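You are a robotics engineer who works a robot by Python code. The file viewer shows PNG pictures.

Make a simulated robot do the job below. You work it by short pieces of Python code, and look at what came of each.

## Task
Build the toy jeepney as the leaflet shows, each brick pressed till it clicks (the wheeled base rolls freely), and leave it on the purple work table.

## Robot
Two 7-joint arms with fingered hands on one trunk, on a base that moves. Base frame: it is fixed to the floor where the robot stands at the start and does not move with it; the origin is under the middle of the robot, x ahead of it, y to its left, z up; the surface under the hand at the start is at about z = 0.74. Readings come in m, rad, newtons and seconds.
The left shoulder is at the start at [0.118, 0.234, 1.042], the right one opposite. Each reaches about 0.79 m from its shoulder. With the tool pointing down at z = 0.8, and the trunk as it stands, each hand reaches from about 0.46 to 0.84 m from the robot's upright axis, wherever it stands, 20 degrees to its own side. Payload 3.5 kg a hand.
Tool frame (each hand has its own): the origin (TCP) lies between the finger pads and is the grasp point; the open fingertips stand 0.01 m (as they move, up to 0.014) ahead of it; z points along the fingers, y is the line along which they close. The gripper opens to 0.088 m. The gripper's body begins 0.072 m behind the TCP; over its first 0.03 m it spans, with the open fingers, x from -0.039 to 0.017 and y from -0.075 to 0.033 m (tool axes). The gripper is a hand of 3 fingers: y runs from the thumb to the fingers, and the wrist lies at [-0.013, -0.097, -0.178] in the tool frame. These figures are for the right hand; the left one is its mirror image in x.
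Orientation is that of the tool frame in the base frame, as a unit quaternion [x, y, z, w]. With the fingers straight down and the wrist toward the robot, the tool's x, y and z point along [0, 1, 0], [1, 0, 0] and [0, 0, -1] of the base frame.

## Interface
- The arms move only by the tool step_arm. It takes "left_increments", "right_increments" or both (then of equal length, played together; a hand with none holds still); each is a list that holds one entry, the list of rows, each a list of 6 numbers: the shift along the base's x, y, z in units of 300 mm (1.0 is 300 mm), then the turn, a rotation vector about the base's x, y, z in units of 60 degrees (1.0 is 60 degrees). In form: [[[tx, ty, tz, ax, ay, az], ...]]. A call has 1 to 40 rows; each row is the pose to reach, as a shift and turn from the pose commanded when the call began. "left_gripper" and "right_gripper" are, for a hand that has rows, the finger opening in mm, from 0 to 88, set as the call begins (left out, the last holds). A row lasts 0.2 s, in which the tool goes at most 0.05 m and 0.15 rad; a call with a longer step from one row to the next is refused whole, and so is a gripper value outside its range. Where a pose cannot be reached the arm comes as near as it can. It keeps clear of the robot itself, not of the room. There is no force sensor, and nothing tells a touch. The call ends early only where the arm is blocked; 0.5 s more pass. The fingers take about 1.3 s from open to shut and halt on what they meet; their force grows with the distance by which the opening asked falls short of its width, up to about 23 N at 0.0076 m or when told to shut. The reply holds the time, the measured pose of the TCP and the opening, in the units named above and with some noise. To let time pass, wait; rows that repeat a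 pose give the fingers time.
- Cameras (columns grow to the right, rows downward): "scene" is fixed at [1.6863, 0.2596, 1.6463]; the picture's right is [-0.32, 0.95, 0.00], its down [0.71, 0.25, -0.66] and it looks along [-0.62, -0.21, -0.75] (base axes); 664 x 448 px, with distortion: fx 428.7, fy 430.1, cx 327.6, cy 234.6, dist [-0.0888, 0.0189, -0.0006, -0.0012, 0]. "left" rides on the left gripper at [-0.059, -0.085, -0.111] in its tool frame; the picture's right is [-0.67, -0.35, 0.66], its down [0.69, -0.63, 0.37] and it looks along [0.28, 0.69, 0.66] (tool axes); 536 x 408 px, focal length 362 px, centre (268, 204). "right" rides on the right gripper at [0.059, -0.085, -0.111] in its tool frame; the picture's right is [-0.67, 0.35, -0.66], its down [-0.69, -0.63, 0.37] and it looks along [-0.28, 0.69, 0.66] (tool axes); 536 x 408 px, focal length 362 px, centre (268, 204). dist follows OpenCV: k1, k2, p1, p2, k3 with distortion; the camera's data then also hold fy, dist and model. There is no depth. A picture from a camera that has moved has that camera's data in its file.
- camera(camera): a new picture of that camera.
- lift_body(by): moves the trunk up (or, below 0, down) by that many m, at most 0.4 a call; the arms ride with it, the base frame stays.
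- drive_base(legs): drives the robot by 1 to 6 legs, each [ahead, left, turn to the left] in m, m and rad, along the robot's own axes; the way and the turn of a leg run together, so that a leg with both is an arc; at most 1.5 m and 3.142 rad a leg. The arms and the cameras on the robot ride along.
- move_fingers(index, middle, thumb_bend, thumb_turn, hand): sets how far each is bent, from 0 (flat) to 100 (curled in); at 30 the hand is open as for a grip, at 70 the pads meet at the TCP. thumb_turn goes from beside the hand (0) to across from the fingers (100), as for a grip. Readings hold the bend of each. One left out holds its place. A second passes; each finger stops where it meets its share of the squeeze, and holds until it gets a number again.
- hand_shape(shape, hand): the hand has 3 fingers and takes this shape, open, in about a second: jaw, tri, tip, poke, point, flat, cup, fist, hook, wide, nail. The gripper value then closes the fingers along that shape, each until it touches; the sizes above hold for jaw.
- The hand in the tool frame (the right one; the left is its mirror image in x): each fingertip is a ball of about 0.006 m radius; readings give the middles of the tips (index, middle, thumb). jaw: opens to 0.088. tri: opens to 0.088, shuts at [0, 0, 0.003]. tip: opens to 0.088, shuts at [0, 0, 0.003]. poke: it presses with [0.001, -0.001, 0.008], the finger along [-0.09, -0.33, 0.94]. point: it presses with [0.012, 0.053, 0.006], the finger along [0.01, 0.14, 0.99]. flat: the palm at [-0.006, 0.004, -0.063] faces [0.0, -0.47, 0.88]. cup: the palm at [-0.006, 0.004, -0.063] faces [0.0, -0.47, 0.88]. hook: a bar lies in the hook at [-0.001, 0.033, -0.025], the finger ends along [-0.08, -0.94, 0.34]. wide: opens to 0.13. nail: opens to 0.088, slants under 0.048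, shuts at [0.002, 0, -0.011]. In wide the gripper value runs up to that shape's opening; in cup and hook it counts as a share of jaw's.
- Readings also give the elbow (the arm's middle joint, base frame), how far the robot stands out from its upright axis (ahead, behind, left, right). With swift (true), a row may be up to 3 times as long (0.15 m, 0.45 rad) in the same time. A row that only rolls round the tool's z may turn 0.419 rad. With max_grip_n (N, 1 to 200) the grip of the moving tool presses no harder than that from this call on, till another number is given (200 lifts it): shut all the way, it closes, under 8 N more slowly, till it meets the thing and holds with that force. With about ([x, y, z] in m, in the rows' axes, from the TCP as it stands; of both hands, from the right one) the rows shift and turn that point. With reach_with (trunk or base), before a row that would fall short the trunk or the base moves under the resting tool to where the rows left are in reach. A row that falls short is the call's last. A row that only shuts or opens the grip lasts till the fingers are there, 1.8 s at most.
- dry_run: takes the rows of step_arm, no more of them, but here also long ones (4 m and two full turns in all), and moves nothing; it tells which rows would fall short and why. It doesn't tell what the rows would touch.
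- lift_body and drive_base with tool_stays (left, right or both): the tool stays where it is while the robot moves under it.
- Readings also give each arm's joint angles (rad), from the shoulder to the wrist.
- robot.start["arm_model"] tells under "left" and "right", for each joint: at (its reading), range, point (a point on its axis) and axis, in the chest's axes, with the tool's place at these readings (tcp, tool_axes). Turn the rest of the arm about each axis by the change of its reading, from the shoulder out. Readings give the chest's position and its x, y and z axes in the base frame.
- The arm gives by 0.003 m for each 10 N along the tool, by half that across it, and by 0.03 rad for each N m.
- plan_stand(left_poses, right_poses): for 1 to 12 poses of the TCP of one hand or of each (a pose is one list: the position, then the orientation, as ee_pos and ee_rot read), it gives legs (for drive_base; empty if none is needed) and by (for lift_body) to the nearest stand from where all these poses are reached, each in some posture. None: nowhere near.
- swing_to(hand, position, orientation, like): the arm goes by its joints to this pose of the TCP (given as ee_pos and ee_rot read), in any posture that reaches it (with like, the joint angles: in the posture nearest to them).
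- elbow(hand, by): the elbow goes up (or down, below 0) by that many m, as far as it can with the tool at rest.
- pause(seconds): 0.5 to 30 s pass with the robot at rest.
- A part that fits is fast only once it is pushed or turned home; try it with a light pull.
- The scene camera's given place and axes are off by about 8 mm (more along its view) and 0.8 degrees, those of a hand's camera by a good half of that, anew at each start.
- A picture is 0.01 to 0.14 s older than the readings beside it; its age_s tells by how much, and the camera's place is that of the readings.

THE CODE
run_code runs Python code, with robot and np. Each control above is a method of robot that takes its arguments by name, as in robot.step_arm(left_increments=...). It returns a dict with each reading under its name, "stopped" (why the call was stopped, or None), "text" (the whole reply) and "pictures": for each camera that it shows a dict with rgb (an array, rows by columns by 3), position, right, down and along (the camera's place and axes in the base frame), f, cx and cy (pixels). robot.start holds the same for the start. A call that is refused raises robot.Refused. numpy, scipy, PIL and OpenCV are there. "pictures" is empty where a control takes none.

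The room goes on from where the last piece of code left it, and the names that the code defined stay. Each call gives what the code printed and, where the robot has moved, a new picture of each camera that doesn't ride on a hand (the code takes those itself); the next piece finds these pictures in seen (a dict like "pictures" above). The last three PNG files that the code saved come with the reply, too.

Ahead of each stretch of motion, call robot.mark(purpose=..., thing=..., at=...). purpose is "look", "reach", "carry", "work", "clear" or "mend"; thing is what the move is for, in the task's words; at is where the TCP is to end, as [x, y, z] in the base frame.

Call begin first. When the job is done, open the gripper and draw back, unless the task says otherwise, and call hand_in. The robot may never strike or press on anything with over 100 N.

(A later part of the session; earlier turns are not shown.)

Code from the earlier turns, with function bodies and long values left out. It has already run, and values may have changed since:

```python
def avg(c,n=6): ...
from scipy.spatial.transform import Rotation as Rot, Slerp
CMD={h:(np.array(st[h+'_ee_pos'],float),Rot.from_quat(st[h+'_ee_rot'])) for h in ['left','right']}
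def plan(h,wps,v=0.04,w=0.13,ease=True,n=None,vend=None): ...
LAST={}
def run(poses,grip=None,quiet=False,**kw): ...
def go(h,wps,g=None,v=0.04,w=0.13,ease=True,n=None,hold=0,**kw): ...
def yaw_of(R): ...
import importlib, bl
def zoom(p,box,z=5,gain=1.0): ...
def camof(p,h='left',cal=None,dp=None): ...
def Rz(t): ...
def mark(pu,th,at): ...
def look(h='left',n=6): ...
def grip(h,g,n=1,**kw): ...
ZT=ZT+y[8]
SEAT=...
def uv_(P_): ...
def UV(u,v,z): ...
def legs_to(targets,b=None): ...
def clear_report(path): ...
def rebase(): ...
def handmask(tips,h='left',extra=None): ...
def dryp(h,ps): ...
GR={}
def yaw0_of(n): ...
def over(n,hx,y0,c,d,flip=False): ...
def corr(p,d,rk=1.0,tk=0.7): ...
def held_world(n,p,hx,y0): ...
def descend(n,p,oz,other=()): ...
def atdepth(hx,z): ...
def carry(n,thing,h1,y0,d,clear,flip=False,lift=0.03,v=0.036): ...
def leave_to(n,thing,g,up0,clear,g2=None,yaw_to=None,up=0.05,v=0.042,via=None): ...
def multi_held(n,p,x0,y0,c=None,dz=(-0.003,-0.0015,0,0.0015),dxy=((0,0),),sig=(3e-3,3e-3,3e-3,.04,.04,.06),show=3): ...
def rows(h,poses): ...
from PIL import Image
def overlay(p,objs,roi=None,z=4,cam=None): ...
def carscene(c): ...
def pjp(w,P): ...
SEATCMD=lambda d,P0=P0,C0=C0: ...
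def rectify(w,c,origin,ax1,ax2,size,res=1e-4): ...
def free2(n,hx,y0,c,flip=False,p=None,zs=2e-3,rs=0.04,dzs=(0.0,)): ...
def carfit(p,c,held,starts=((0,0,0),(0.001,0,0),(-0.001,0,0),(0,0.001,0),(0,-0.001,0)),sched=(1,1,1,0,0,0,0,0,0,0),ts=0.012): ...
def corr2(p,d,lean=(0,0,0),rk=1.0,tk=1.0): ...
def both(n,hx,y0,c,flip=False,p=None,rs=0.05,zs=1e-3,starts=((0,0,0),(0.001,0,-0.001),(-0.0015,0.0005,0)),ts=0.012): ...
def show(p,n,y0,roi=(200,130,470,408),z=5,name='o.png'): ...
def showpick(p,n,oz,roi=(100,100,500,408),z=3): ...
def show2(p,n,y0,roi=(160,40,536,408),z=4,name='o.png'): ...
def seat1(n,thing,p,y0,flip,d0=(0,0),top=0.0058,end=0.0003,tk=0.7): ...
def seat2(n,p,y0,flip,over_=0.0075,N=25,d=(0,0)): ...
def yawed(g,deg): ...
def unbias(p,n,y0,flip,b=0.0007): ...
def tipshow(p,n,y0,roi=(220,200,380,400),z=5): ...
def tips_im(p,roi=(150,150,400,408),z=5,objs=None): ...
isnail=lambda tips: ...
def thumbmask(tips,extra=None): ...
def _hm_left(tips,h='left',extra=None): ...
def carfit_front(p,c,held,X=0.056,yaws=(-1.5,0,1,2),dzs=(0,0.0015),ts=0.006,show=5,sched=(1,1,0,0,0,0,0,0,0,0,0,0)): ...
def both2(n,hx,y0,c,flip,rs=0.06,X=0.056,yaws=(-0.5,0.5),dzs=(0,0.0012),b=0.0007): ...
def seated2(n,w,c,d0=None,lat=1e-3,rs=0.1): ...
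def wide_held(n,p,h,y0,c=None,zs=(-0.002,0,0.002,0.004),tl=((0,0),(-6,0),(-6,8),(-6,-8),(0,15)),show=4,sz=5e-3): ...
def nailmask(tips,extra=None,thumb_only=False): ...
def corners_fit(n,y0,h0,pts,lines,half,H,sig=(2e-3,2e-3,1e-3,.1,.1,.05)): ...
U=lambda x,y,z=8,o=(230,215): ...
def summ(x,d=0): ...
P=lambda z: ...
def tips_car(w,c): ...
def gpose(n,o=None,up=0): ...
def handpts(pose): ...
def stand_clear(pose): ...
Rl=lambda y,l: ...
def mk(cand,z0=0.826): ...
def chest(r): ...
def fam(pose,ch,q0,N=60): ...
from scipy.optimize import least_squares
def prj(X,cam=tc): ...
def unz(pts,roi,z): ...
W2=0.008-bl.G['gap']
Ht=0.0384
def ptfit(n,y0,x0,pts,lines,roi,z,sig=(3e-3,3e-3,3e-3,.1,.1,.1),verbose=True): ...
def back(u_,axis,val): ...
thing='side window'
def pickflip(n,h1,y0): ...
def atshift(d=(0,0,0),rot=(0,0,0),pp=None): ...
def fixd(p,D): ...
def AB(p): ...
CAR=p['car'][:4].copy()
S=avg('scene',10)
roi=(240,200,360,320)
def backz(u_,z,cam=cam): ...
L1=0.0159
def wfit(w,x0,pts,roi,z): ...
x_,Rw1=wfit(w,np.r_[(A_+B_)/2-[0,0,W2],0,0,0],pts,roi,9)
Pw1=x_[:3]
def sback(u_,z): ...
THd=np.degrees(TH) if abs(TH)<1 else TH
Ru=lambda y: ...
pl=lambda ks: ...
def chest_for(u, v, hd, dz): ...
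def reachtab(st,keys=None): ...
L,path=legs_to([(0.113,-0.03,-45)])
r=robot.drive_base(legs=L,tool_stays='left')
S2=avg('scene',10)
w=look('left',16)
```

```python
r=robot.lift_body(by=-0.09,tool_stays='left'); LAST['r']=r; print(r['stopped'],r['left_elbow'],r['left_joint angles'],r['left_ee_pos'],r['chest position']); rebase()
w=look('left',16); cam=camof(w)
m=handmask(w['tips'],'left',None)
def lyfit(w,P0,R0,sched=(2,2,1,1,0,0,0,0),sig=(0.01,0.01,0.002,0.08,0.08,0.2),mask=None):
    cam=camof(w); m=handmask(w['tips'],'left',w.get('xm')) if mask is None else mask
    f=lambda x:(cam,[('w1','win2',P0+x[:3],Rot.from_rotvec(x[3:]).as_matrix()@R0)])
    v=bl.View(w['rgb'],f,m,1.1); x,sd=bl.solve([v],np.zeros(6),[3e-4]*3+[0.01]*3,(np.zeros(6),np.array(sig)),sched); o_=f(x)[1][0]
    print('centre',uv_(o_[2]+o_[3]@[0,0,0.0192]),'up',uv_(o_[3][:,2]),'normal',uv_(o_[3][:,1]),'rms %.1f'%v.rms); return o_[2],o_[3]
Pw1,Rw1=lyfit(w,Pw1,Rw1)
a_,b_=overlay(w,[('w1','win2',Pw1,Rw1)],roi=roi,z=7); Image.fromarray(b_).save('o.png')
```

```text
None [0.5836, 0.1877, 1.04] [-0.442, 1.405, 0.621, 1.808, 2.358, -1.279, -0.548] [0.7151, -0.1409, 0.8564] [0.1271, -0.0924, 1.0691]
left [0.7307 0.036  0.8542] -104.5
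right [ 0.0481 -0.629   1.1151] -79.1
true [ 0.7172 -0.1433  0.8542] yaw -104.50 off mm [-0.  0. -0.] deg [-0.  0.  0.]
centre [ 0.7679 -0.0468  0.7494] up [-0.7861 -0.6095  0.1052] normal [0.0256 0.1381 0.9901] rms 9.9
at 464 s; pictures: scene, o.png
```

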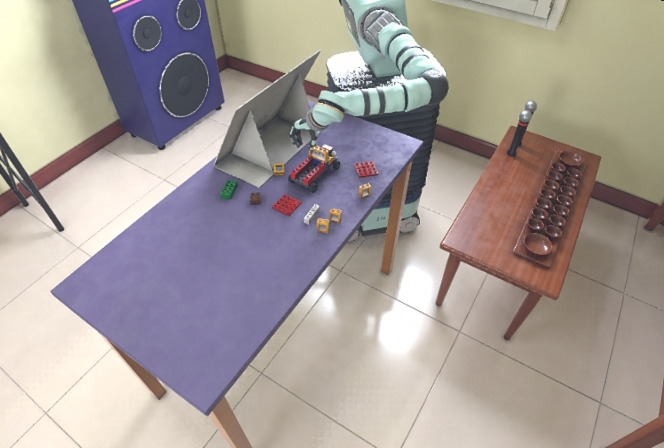

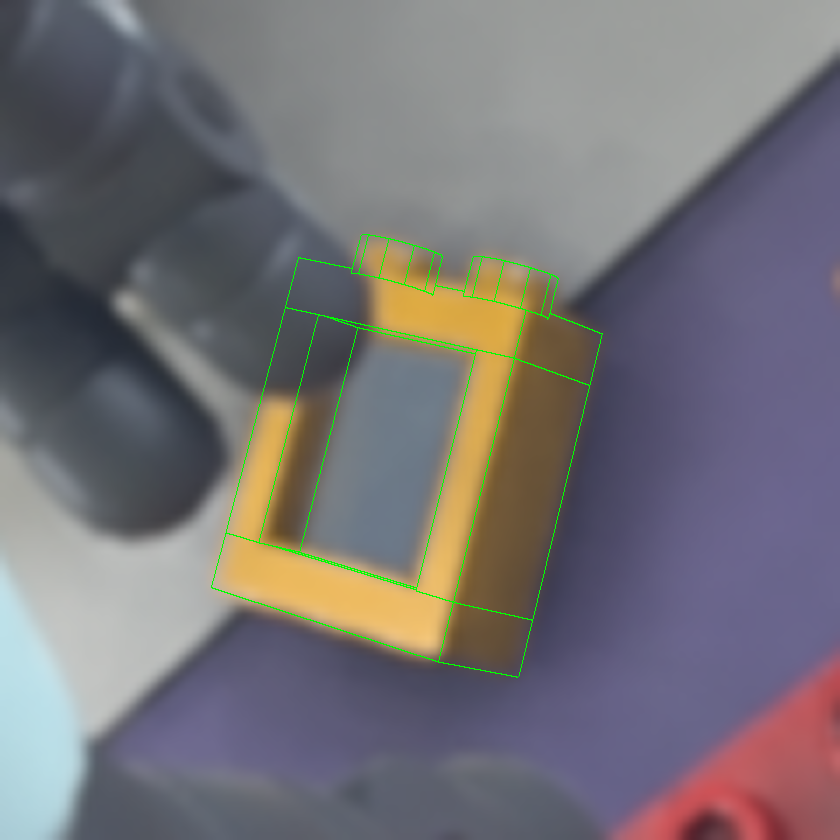

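```python
def poseA(Pw,Rw,up=0.0015):
    yv=Rw[:,2]; zv=-Rw[:,1]; xv=np.cross(yv,zv); Rt=Rot.from_matrix(np.c_[xv,yv,zv])
    return Pw+yv*0.02145-zv*(0.003+up)-xv*0.0016,Rt
gA=poseA(Pw1+[0,0,0.001],Rw1); hov=(gA[0]-gA[1].apply([0,0,0.035]),gA[1]); print(uv_(gA[0]),yaw_of(gA[1])-THd)
c0=CMD['left']; Rk=lambda k,a,b: Rot.from_rotvec((b*a.inv()).as_rotvec()*k)*a
ps=plan('left',[(UV(0.752,-0.018,0.835),Rk(0.6,c0[1],gA[1])),hov],v=0.036,w=0.14); t=dryp('left',ps+[gA]); print(len(ps),t,[round(stand_clear(q)*1e3) for q in ps+[gA]])
if 'every' in t:
    mark('mend','side window',gA[0]); r=run({'left':ps},{'left':60}); print(r['left_elbow'],r['left_joint angles'])
    w=look('left',12); Pw1,Rw1=lyfit(w,Pw1,Rw1,sig=(0.01,0.01,0.0015,0.04,0.04,0.2))
    a_,b_=overlay(w,[('w1','win2',Pw1,Rw1)],roi=(136,108,536,408),z=3); Image.fromarray(b_).save('o.png')
```

```text
[ 0.7652 -0.0463  0.755 ] -142.21353402735468
8 every row is in reach [88, 75, 66, 60, 58, 58, 62, 64, 77]
left at [ 0.7316 -0.2285  0.7898] err mm [-1.1 -1.4  0.2] deg [ 0.08 -0.02 -0.15] w 0.0613 rows 8 t 466.1
[0.6449, 0.038, 0.9766] [0.569, 1.255, -0.236, 1.223, 2.672, -1.99, -1.147]
true [ 0.732  -0.2285  0.7891] yaw -156.21 off mm [-0.65 -1.38 -0.47] deg [0.24 0.03 0.1 ]
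centre [ 0.7658 -0.0477  0.7472] up [-0.7776 -0.6238  0.0809] normal [-0.0015  0.1306  0.9914] rms 28.4
at 466 s; pictures: scene, o.png
```

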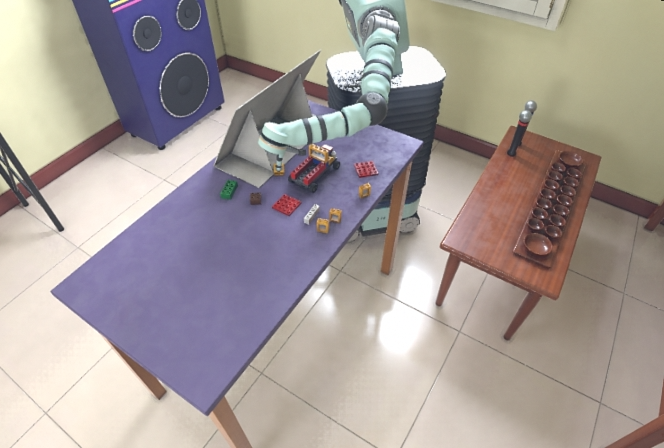

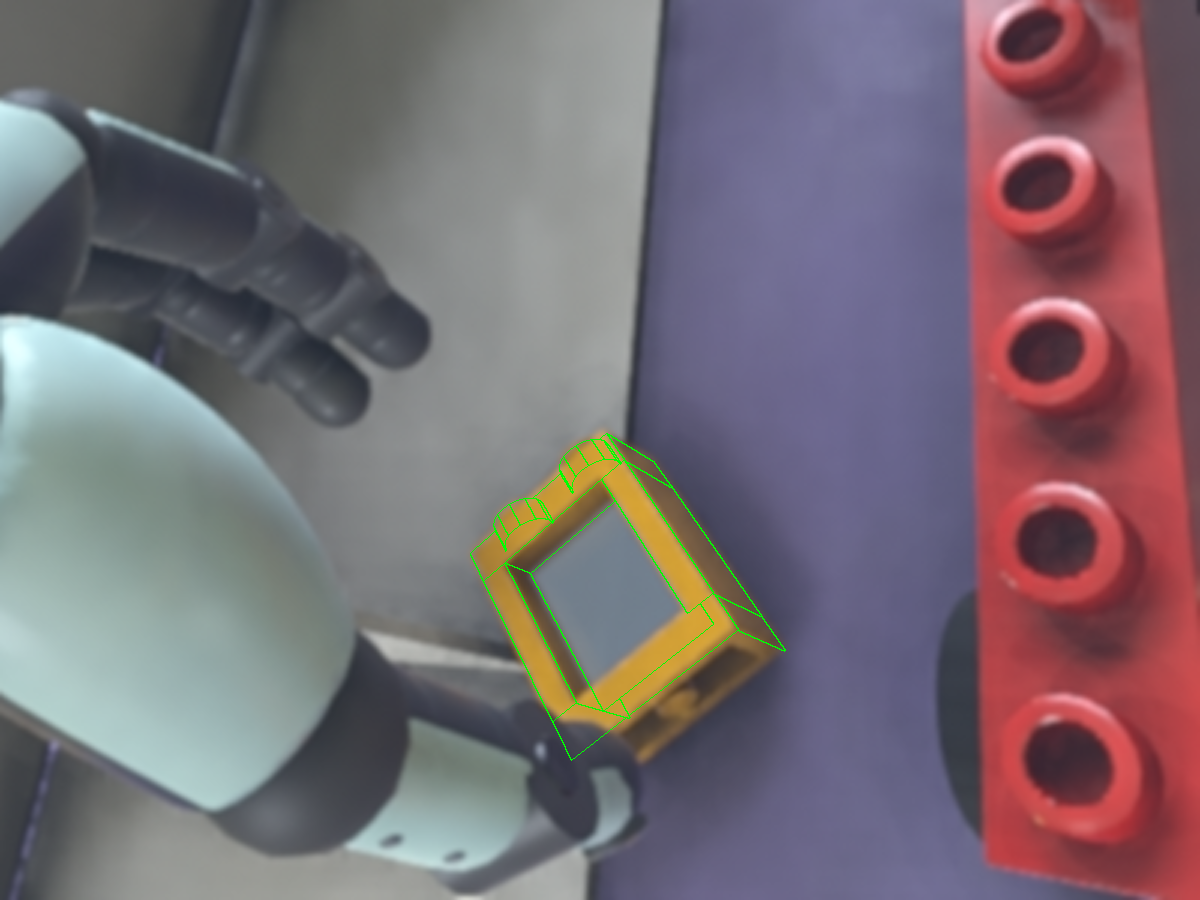

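```python
def wfit2(w,P0,R0,pts,roi,z,zc,zs=0.001,rs=0.03):
    cam=camof(w)
    def f(x): return P0+x[:3],Rot.from_rotvec(x[3:]).as_matrix()@R0
    def res(x):
        P_,R_=f(x); return np.r_[np.concatenate([(prj(P_+R_@np.array(X),cam)[0]-unz(u_,roi,z))/0.5 for X,u_ in pts]),x[3:5]/rs,((P_+R_@[0,0,0.0192])[2]-zc)/zs]
    s_=least_squares(res,np.zeros(6),x_scale=[1e-3]*3+[.02]*3); P_,R_=f(s_.x); print(s_.fun.round(1)); print('centre',uv_(P_+R_@[0,0,0.0192]),'up',uv_(R_[:,2]),'normal',uv_(R_[:,1])); return P_,R_
r2=(136,108,536,408)
Pw1,Rw1=wfit2(w,Pw1,Rw1,[((-L1,W2,Ht),(606,431)),((L1,W2,Ht),(470,554)),((-L1,W2,0),(738,628)),((-L1,-W2,0),(787,651))],r2,3,0.7503)
gA=poseA(Pw1,Rw1); print(uv_(gA[0]))
g=(gA[0]-w['off']*[1,1,0],gA[1])
r=go('left',[(g[0]-g[1].apply([0,0,0.015]),g[1]),g],v=0.025)
w=look('left',12); tips_im(w,roi=(170,150,420,408),z=4,objs=[('w1','win2',Pw1,Rw1)])
```

```text
[-0.1  0.1 -0.6 -0.3 -0.1  0.   0.6  0.1  0.5 -0.5 -0.8]
centre [ 0.7664 -0.0457  0.7495] up [-0.7743 -0.6304  0.0595] normal [-0.0139  0.1109  0.9937]
[ 0.7636 -0.0454  0.7539]
left at [ 0.7286 -0.2286  0.7538] err mm [-1.4  0.3 -0.1] deg [0.02 0.13 0.  ] w 0.0613 rows 3 t 467.2
true [ 0.7287 -0.2296  0.7537] yaw -154.97 off mm [-1.22 -0.76 -0.17] deg [ 0.09  0.18 -0.01]
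at 467 s; pictures: scene, o.png
```

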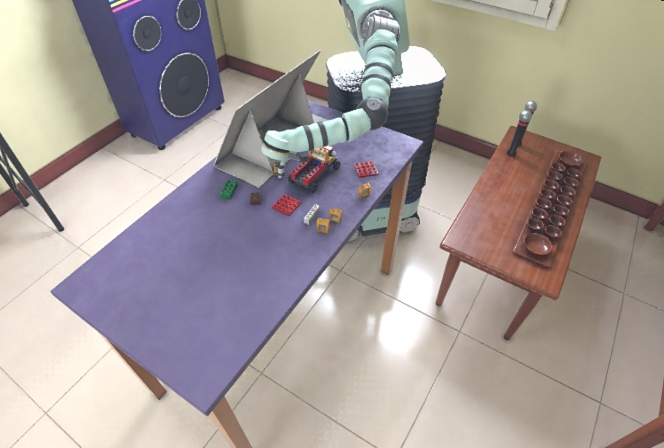

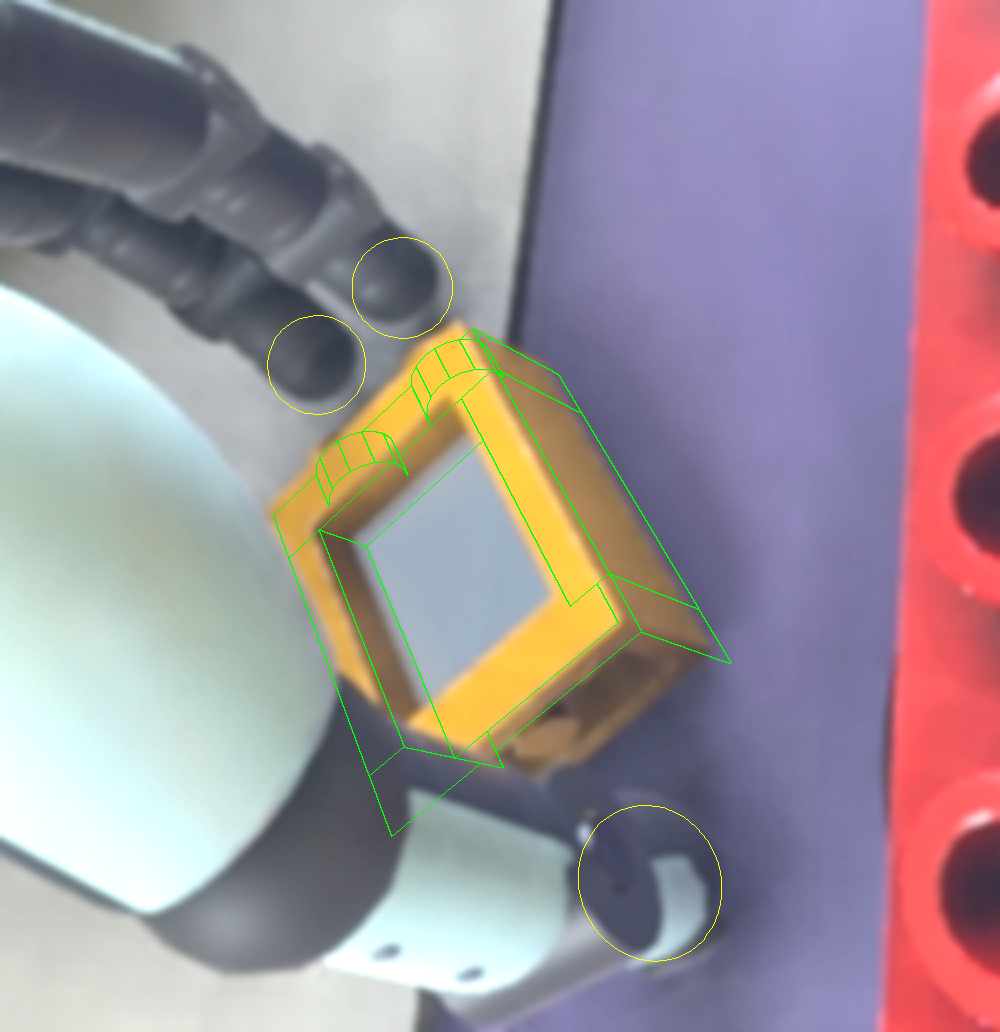

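```python
r3=(170,150,420,408)
Pw1,Rw1=wfit2(w,Pw1,Rw1,[((-L1,W2,Ht),(461,319)),((L1,W2,Ht),(268,505)),((-L1,W2,0),(628,624)),((-L1,-W2,0),(716,655)),((-L1,-W2,Ht),(548,366))],r3,4,0.7503,zs=0.002)
print('in hand centre',(w['R'].inv().apply(Pw1+Rw1@[0,0,0.02145]-w['pos'])*1e3).round(1))
r=grip('left',0,max_grip_n=7)
w=look('left',12); tips_im(w,roi=r3,z=4)
```

```text
[ 0.8  0.8 -1.   0.1 -0.6  0.   0.4 -0.5  0.4 -0.4  0.1  0.4 -0.3]
centre [ 0.7655 -0.0471  0.7496] up [-0.7826 -0.6191  0.069 ] normal [-0.0007  0.1116  0.9938]
in hand centre [2.9 1.3 4.3]
w 0.0381 tips [[-4.7, 23.5, 2.5], [9.2, 22.7, 2.7], [0.6, -28.1, 3.2]] t 468.7
true [ 0.7284 -0.2296  0.7541] yaw -154.97 off mm [-1.58 -0.73  0.17] deg [ 0.11  0.15 -0.01]
at 469 s; pictures: scene, o.png
```

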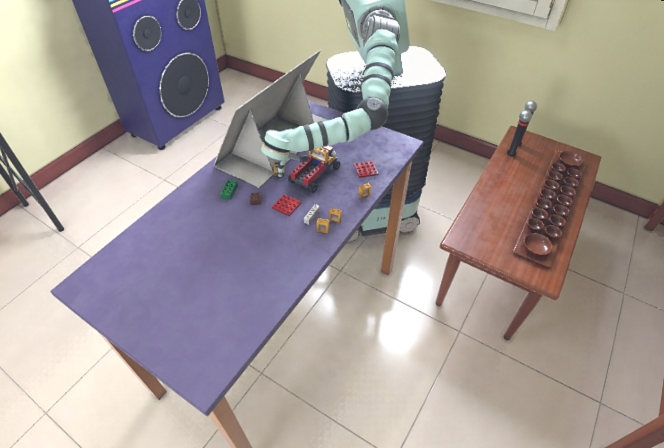

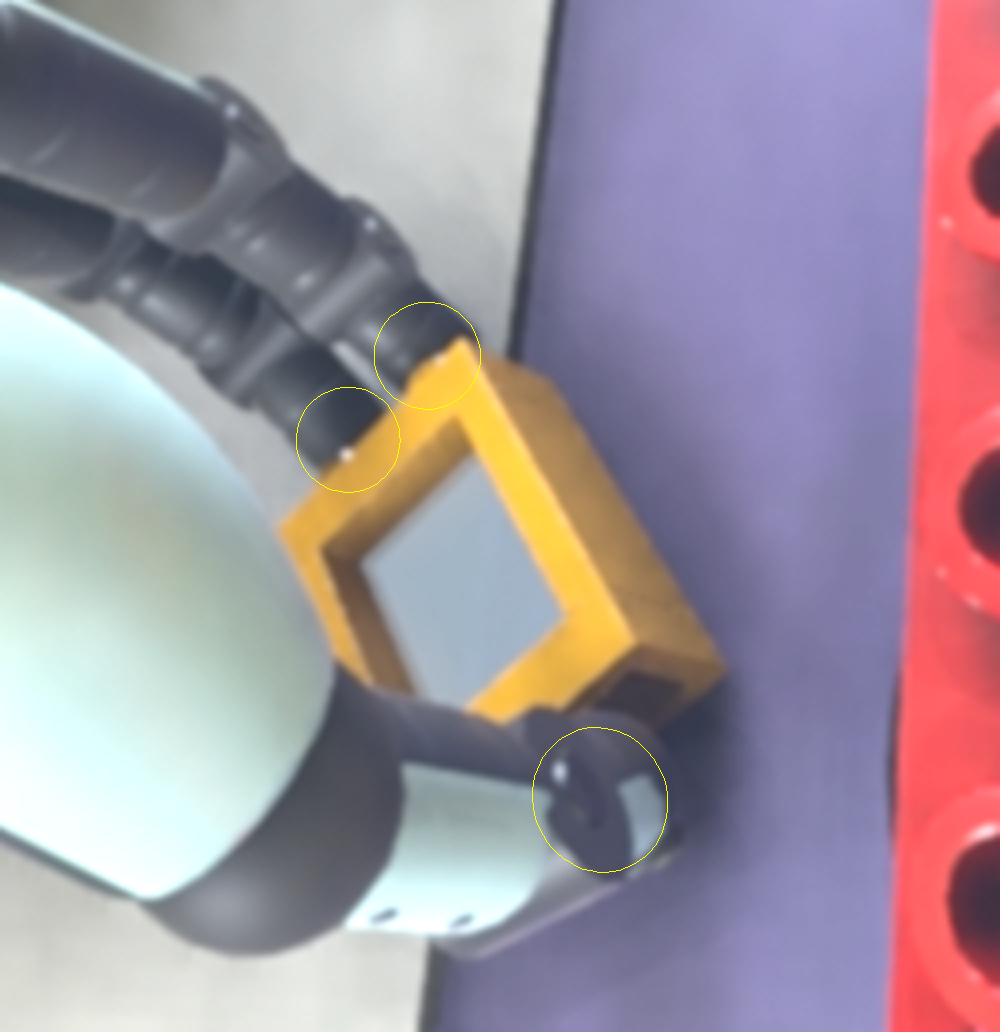

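```python
Rlay=Ru(-135); lay=(UV(0.762,0.168,ZT+0.0079+0.0043+0.0008),Rlay); c0=CMD['left']
Lw=[(c0[0]+UV(0.002,0.004,0.03),None),(UV(0.775,-0.015,0.822),Rk(0.3,c0[1],Rlay)),(UV(0.778,0.06,0.83),Rk(0.7,c0[1],Rlay)),(UV(0.768,0.145,0.815),Rlay),(lay[0]+[0,0,0.022],Rlay),lay]
ps=plan('left',Lw,v=0.038,w=0.14); t=dryp('left',ps); print(len(ps),t)
if 'every' in t:
    mark('mend','side window',lay[0]); r=run({'left':ps}); print(r['left_elbow'],r['left_joint angles'])
    w=look('left',12); tips_im(w,roi=(136,108,536,408),z=3)
```

```text
10 every row is in reach
left at [ 0.779  -0.023   0.7522] err mm [-1.1 -0.  -0.4] deg [-0.26  0.01 -0.21] w 0.0361 rows 10 t 471.3
[0.6129, 0.1371, 0.9946] [0.0, 1.358, 0.119, 1.103, 2.712, -2.079, -1.389]
true [ 0.7794 -0.024   0.7512] yaw -149.29 off mm [-0.71 -1.05 -1.41] deg [-0.15  0.22 -0.17]
at 471 s; pictures: scene, o.png
```

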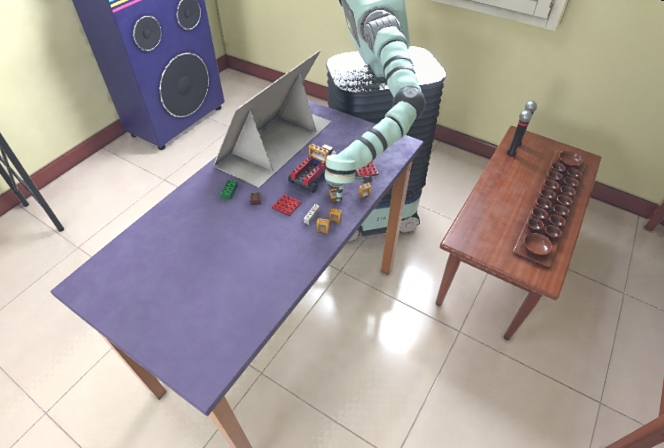

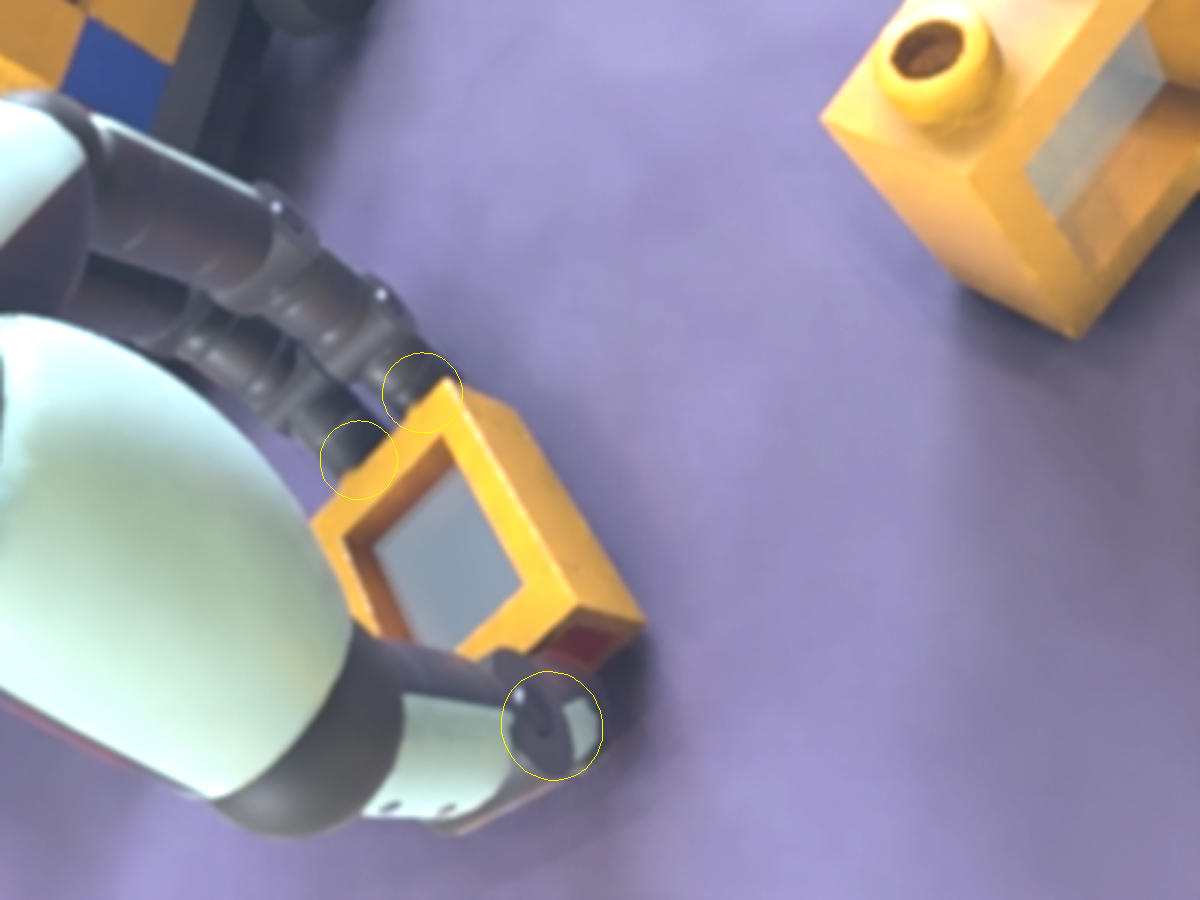

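```python
LAST['thing']='side window'
n='w2'; GR['w2']=(0,0.0016,0.027,180); y0=yaw0_of(n); print(y0)
OFF=np.array([-0.0008,-0.001,-0.0005])
SEAT['w2'],SEAT['w1']
Pw1=UV(0.762,0.168,ZT+0.0079)+Rlay.apply([0.0029,-0.023,0]); yv=Rlay.apply([0,1,0]); Rw1=np.c_[np.cross([0,0,1.],yv),[0,0,1.],yv]
p,o,oz,v=leave_to(n,'side window',54,0.04,0.815,g2=52,up=0.045); print(LAST['r']['left_elbow']); showpick(p,n,oz,roi=(0,0,536,408),z=2)
```

```text
90.0
16 every row is in reach
[-0.902, 0.906, 0.956, 1.96, 1.805, -1.018, 0.014] None 0.0534 475.8
true [0.7444 0.0564 0.8113] yaw -48.32 off mm [-2.19 -0.55 -0.81] deg [ 0.03  0.1  -0.09]
w2 moved mm [ 3.5 -0.1] yaw 135.5 rms 12.5 | free z -1.7 +- 0.49 rms 11.9
[0.4436, 0.2878, 1.0165]
at 476 s; pictures: scene, o.png
```

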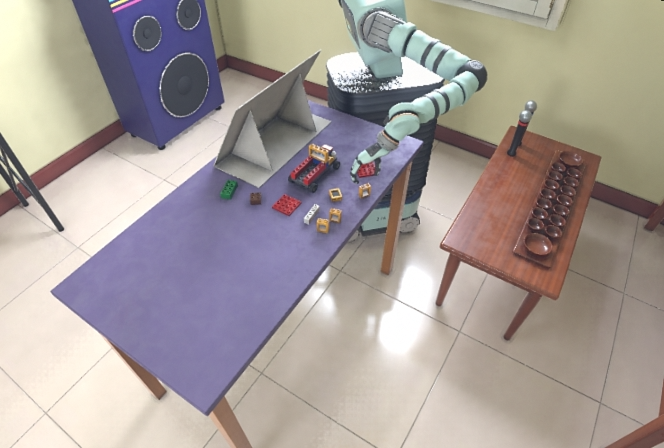

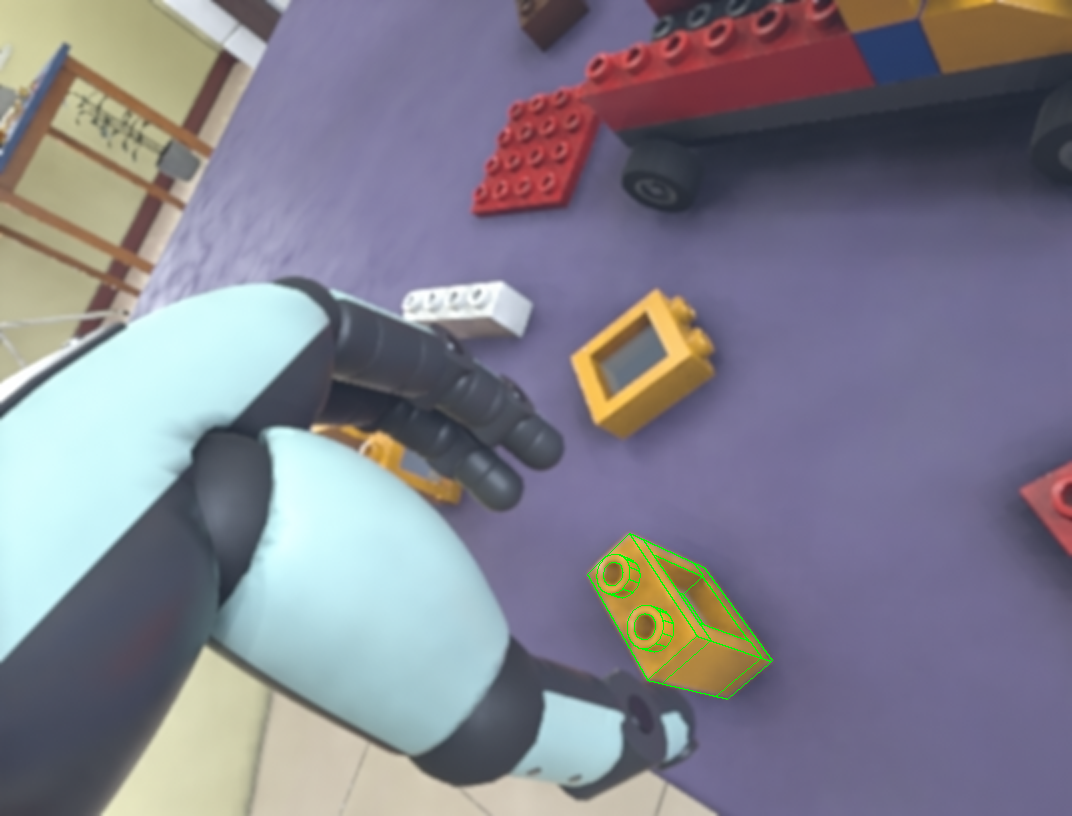

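```python
p,hx,oz,v=descend(n,p,o); showpick(p,n,oz,roi=(180,160,440,408),z=4)
```

```text
true [0.75   0.0564 0.7652] yaw -44.70 off mm [-1.5   0.01 -1.44] deg [ 0.13  0.21 -0.26]
w2 moved mm [1.2 0. ] yaw 134.4 rms 11.1 | free z -1.52 +- 0.27 rms 11.1
in hand [ 1.64  0.88 27.07] [-0.2  0.   0.9] reading z 25.6 cmd z 27.0
at 477 s; pictures: scene, o.png
```

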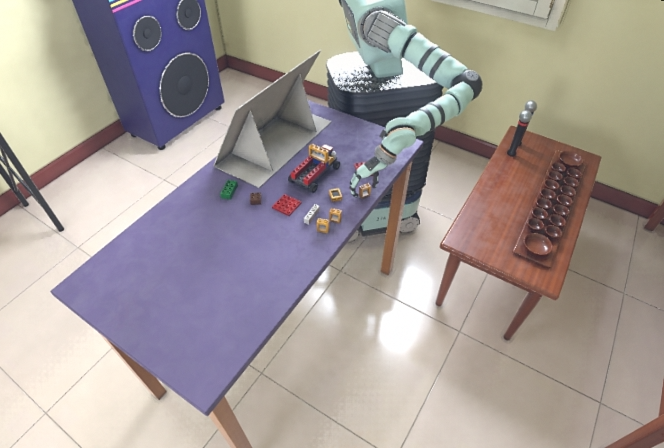

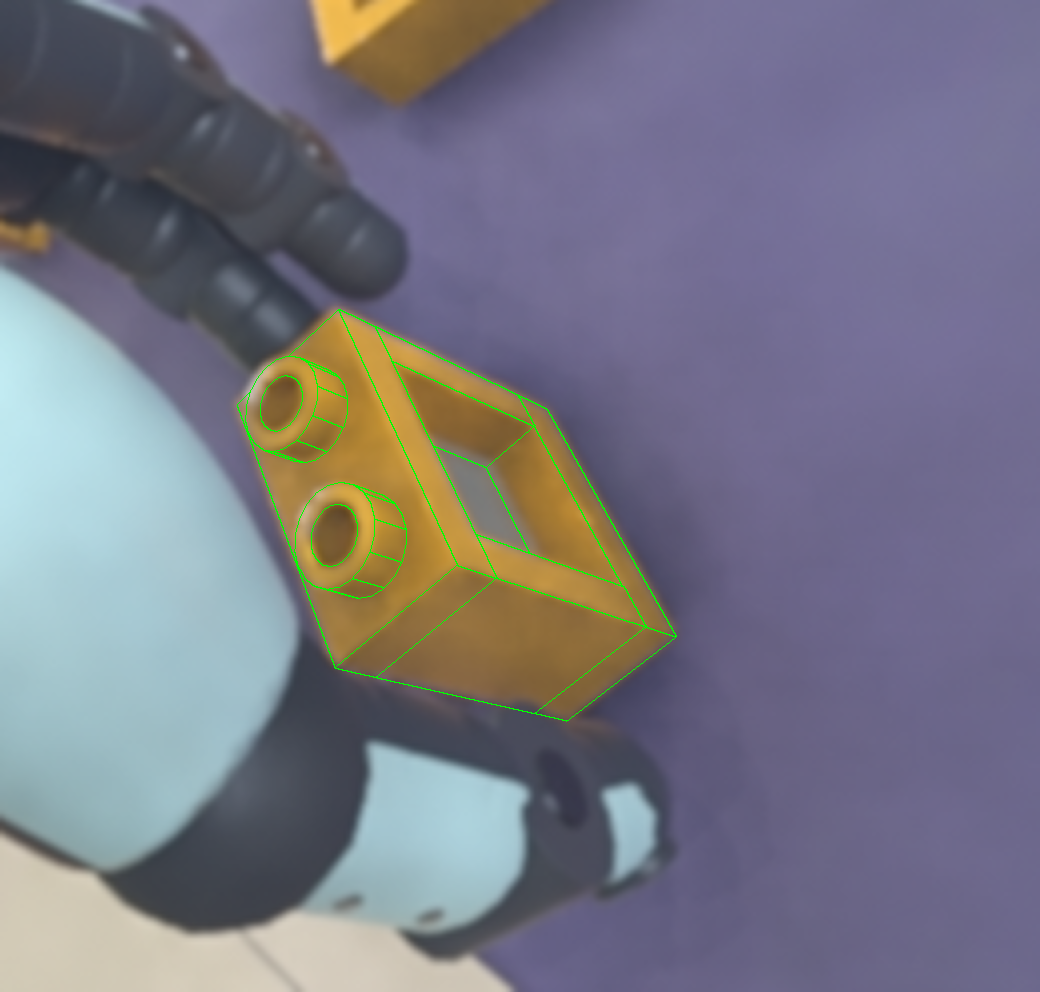

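```python
r=grip('left',0,max_grip_n=20)
p=look('left',12); h1,v=multi_held(n,p,hx,y0,dz=(-0.001,0,0.001))
tips_im(p,roi=(180,160,440,408),z=4,objs=[held_world(n,p,h1,y0)])
```

```text
w 0.0253 tips [[-5.0, 17.1, 2.7], [9.4, 17.8, 3.1], [-0.4, -21.0, 2.2]] t 479.0
true [0.7509 0.0562 0.766 ] yaw -44.75 off mm [-0.64 -0.16 -0.66] deg [ 0.14  0.28 -0.32]
  rms 15.0 [ 1.83 -0.21 26.22] [-0.1  0.8 -1.1]
  rms 15.1 [ 1.92 -0.03 26.52] [-0.   0.7 -1. ]
  rms 15.1 [ 1.92 -0.09 26.45] [-0.   0.7 -1.1]
at 479 s; pictures: scene, o.png
```

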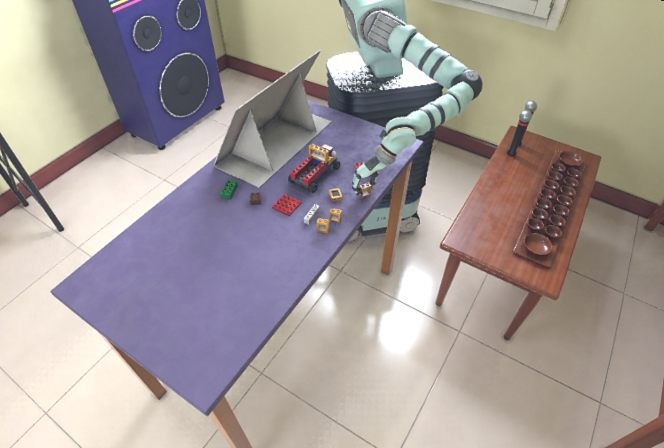

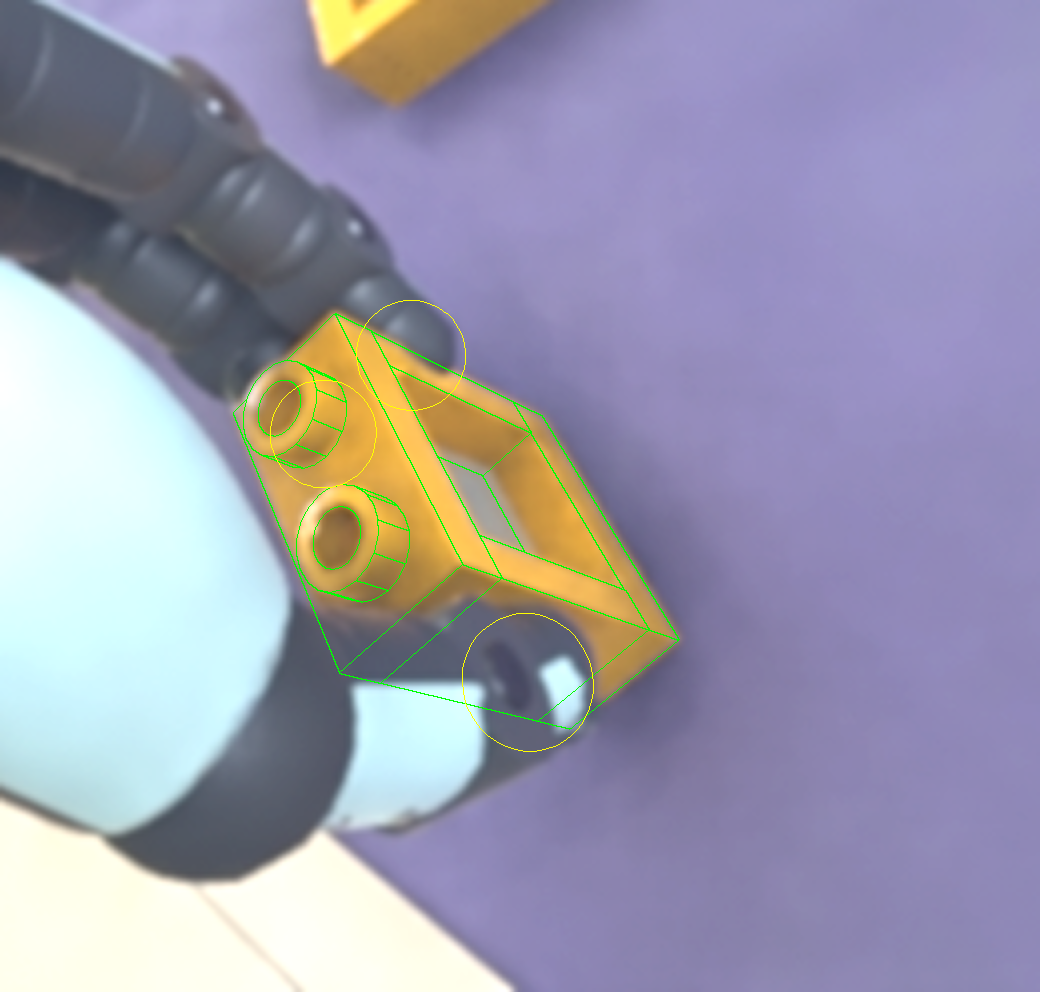

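```python
def pickflip(n,h1,y0,want=-105):
    for f in (False,True):
        if abs((yaw_of(over(n,h1,y0,CAR,(0,0,0),f)[1])-want+180)%360-180)<60: return f
h1=atdepth(h1,0.0263); flip=pickflip(n,h1,y0,-15); print(flip,CAR)
r=carry(n,thing,h1,y0,(0,0,0.009),0.812,flip,lift=0.035,v=0.04); print(r['left_elbow'])
p=both(n,h1,y0,CAR,flip,zs=1e-4); show2(p,n,y0,roi=(136,0,536,408),z=3)
```

```text
False [ 0.7088 -0.1181  0.7715  2.8738]
8 every row is in reach
0.0234 [-0.431, 1.639, 0.382, 2.07, 1.222, -1.272, 1.78] None
[0.6122, 0.152, 1.0896]
true [ 0.7632 -0.159   0.8273] yaw -16.77 off mm [-1.61 -0.31  0.72] deg [-0.05 -0.16 -0.35]
  car [ 710.54 -117.48  771.  ] [164.82  -0.13   0.11] rms 9.4
  car [ 710.49 -117.53  771.08] [164.87  -0.16   0.08] rms 9.4
  car [ 710.58 -117.49  770.92] [164.84  -0.16   0.19] rms 9.4
held w2 [ 1.12 -0.61 26.33] deg [-0.1 -0.4 -0.3] sd [0.1  0.11 0.1 ] [0.2 0.2 0.3] rms 16.5
off seat (car axes) mm [ 2.86  1.43 10.66] deg [ 1.4  0.  -1.3]
at 481 s; pictures: scene, o.png
```

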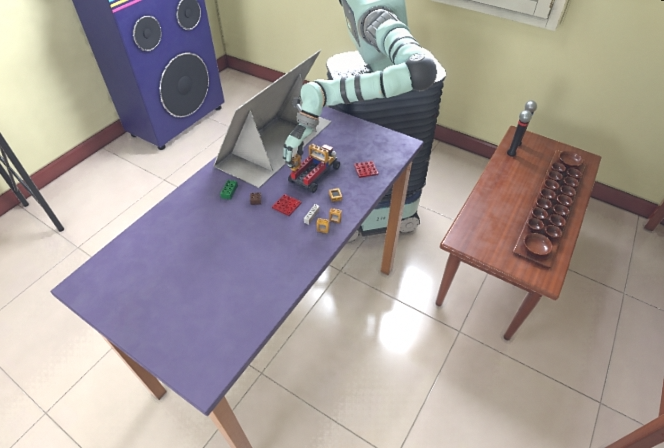

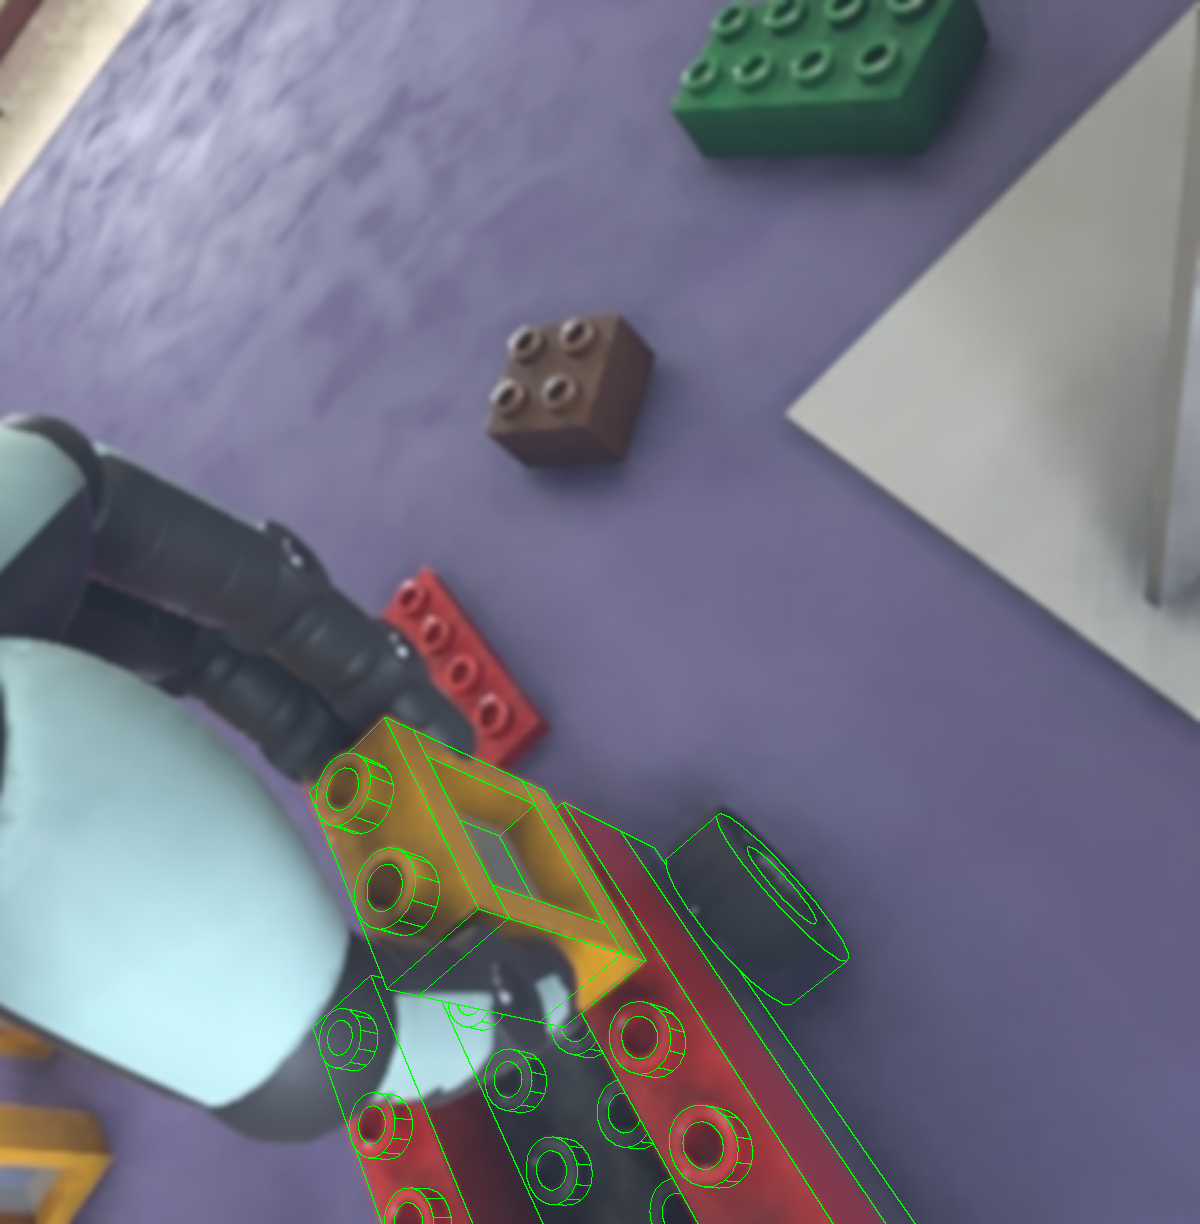

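```python
CAR=p['car'][:4].copy()
w2_=corr(p,(0,0,0.0056),tk=0.9); mark('carry',thing,w2_[0]); r=run({'left':[(w2_[0]+[0,0,0.0015],w2_[1]),w2_]})
p=both(n,p['hx'],y0,CAR,flip,zs=1e-4,starts=((0,0,0),(0.0005,0,0))); print(p['tips'])
```

```text
left at [ 0.7638 -0.1575  0.8209] err mm [-4.   1.1 -0.6] deg [-0.03  0.   -0.18] w 0.0234 rows 2 t 481.8
true [ 0.7667 -0.1588  0.8228] yaw -15.22 off mm [-1.13 -0.25  1.35] deg [-0.2   0.05 -0.13]
  car [ 710.96 -118.12  772.2 ] [164.85   0.06   0.24] rms 10.4
  car [ 710.92 -118.13  772.3 ] [164.84   0.11   0.16] rms 10.4
held w2 [ 1.15 -0.61 26.35] deg [-0.  -0.2 -0.1] sd [0.11 0.11 0.1 ] [0.2 0.2 0.3] rms 16.4
off seat (car axes) mm [ 0.18 -0.48  4.77] deg [-0.  -0.4 -0. ]
[[-0.005, 0.0171, 0.0027], [0.0094, 0.0178, 0.0031], [-0.0004, -0.021, 0.0022]]
at 482 s; pictures: scene
```

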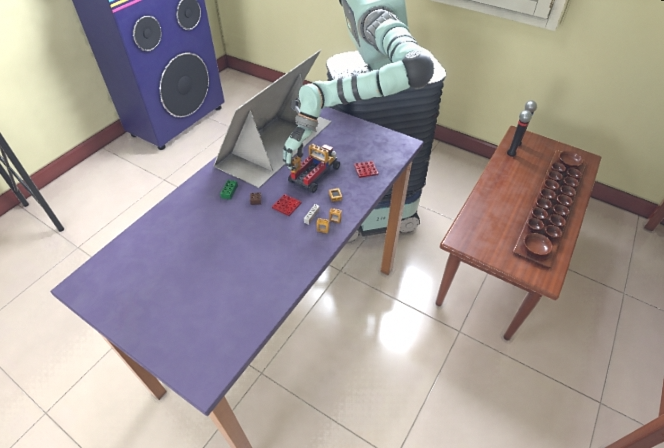

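```python
q=fixd(p,0.0262)
p=seat1(n,thing,q,y0,flip,top=0.0052,end=0.0005,tk=0.5) if False else None
ref=corr(q,[0,0,0],tk=0.0,rk=0); Rc=Rz(q['car'][3]); LAST['at']=at=lambda d,ref=ref,Rc=Rc:(ref[0]+Rc@np.array(d),ref[1])
mark('work',thing,ref[0]); r=run({'left':[at([0,0,0.0052]),at([0,0,0.0036]),at([0,0,0.0005])]})
p=both(n,q['hx'],y0,q['car'],flip,zs=1e-4,starts=((0,0,0),(0.0005,0,0))); show2(p,n,y0,roi=(220,220,440,408),z=5)
```

```text
unbiased off seat (car axes) mm [ 0.26 -0.42  4.92] deg [-0.  -0.4 -0. ]
left at [ 0.7637 -0.1588  0.8222] err mm [-4.2  0.2  5.2] deg [-0.05 -0.16 -0.18] w 0.0234 rows 3 t 482.7
true [ 0.7657 -0.1593  0.8202] yaw -15.37 off mm [-2.25 -0.25  3.19] deg [-0.1  -0.27 -0.27]
  car [ 710.79 -117.86  770.66] [164.77  -0.18   0.36] rms 9.5
  car [ 710.9  -117.79  770.48] [164.74  -0.22   0.53] rms 9.5
held w2 [ 1.84 -0.01 26.2 ] deg [-0.9  0.7 -0. ] sd [0.11 0.12 0.1 ] [0.2 0.2 0.3] rms 15.1
off seat (car axes) mm [-0.05 -0.54  3.85] deg [-0.9  0.6 -0.1]
at 483 s; pictures: scene, o.png
```

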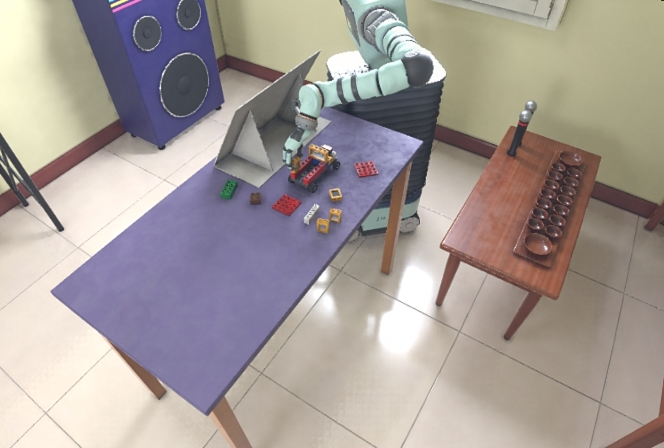

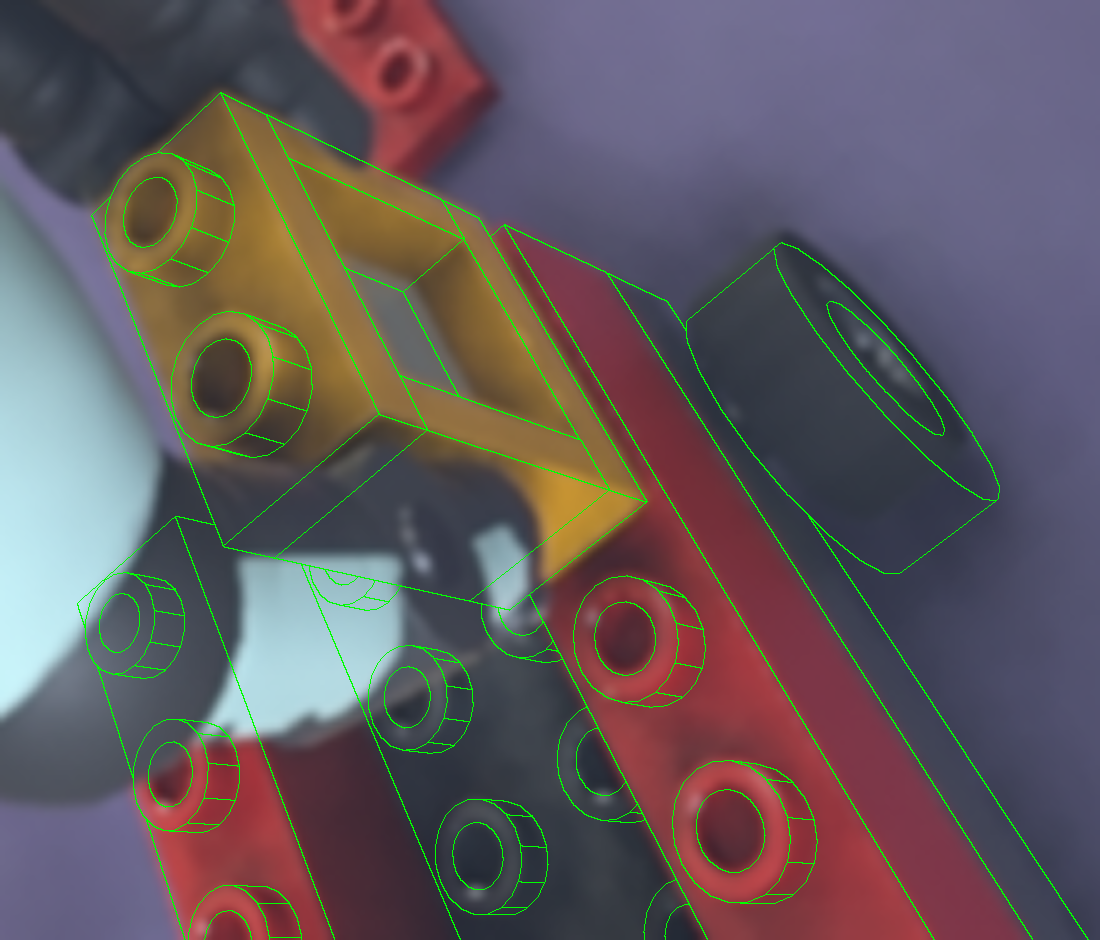

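```python
r=run({'left':[at([0,0.0002,-0.002]),at([0,0.0003,-0.0045]),at([0,0.0003,-0.006])]})
p=both(n,atdepth(p['hx'],0.0255),y0,p['car'],flip,zs=1e-3,starts=((0,0,0),(0.0005,0,0))); show2(p,n,y0,roi=(220,220,440,408),z=5)
```

```text
left at [ 0.7657 -0.1601  0.8165] err mm [-2.1 -0.8  6. ] deg [-0.05 -0.16 -0.18] w 0.0234 rows 3 t 483.6
true [ 0.7661 -0.1616  0.8166] yaw -15.30 off mm [-1.72 -2.31  6.04] deg [-0.19 -0.22 -0.2 ]
  car [ 710.15 -119.48  771.58] [164.81  -0.03   0.23] rms 9.7
  car [ 710.17 -119.43  771.54] [164.8   -0.07   0.21] rms 9.7
held w2 [ 2.14 -0.28 25.7 ] deg [-0.3  0.5  0. ] sd [0.19 0.27 0.38] [0.3 0.3 0.3] rms 14.3
off seat (car axes) mm [-0.94 -0.25 -0.14] deg [-0.8  0.2 -0.1]
at 484 s; pictures: scene, o.png
```

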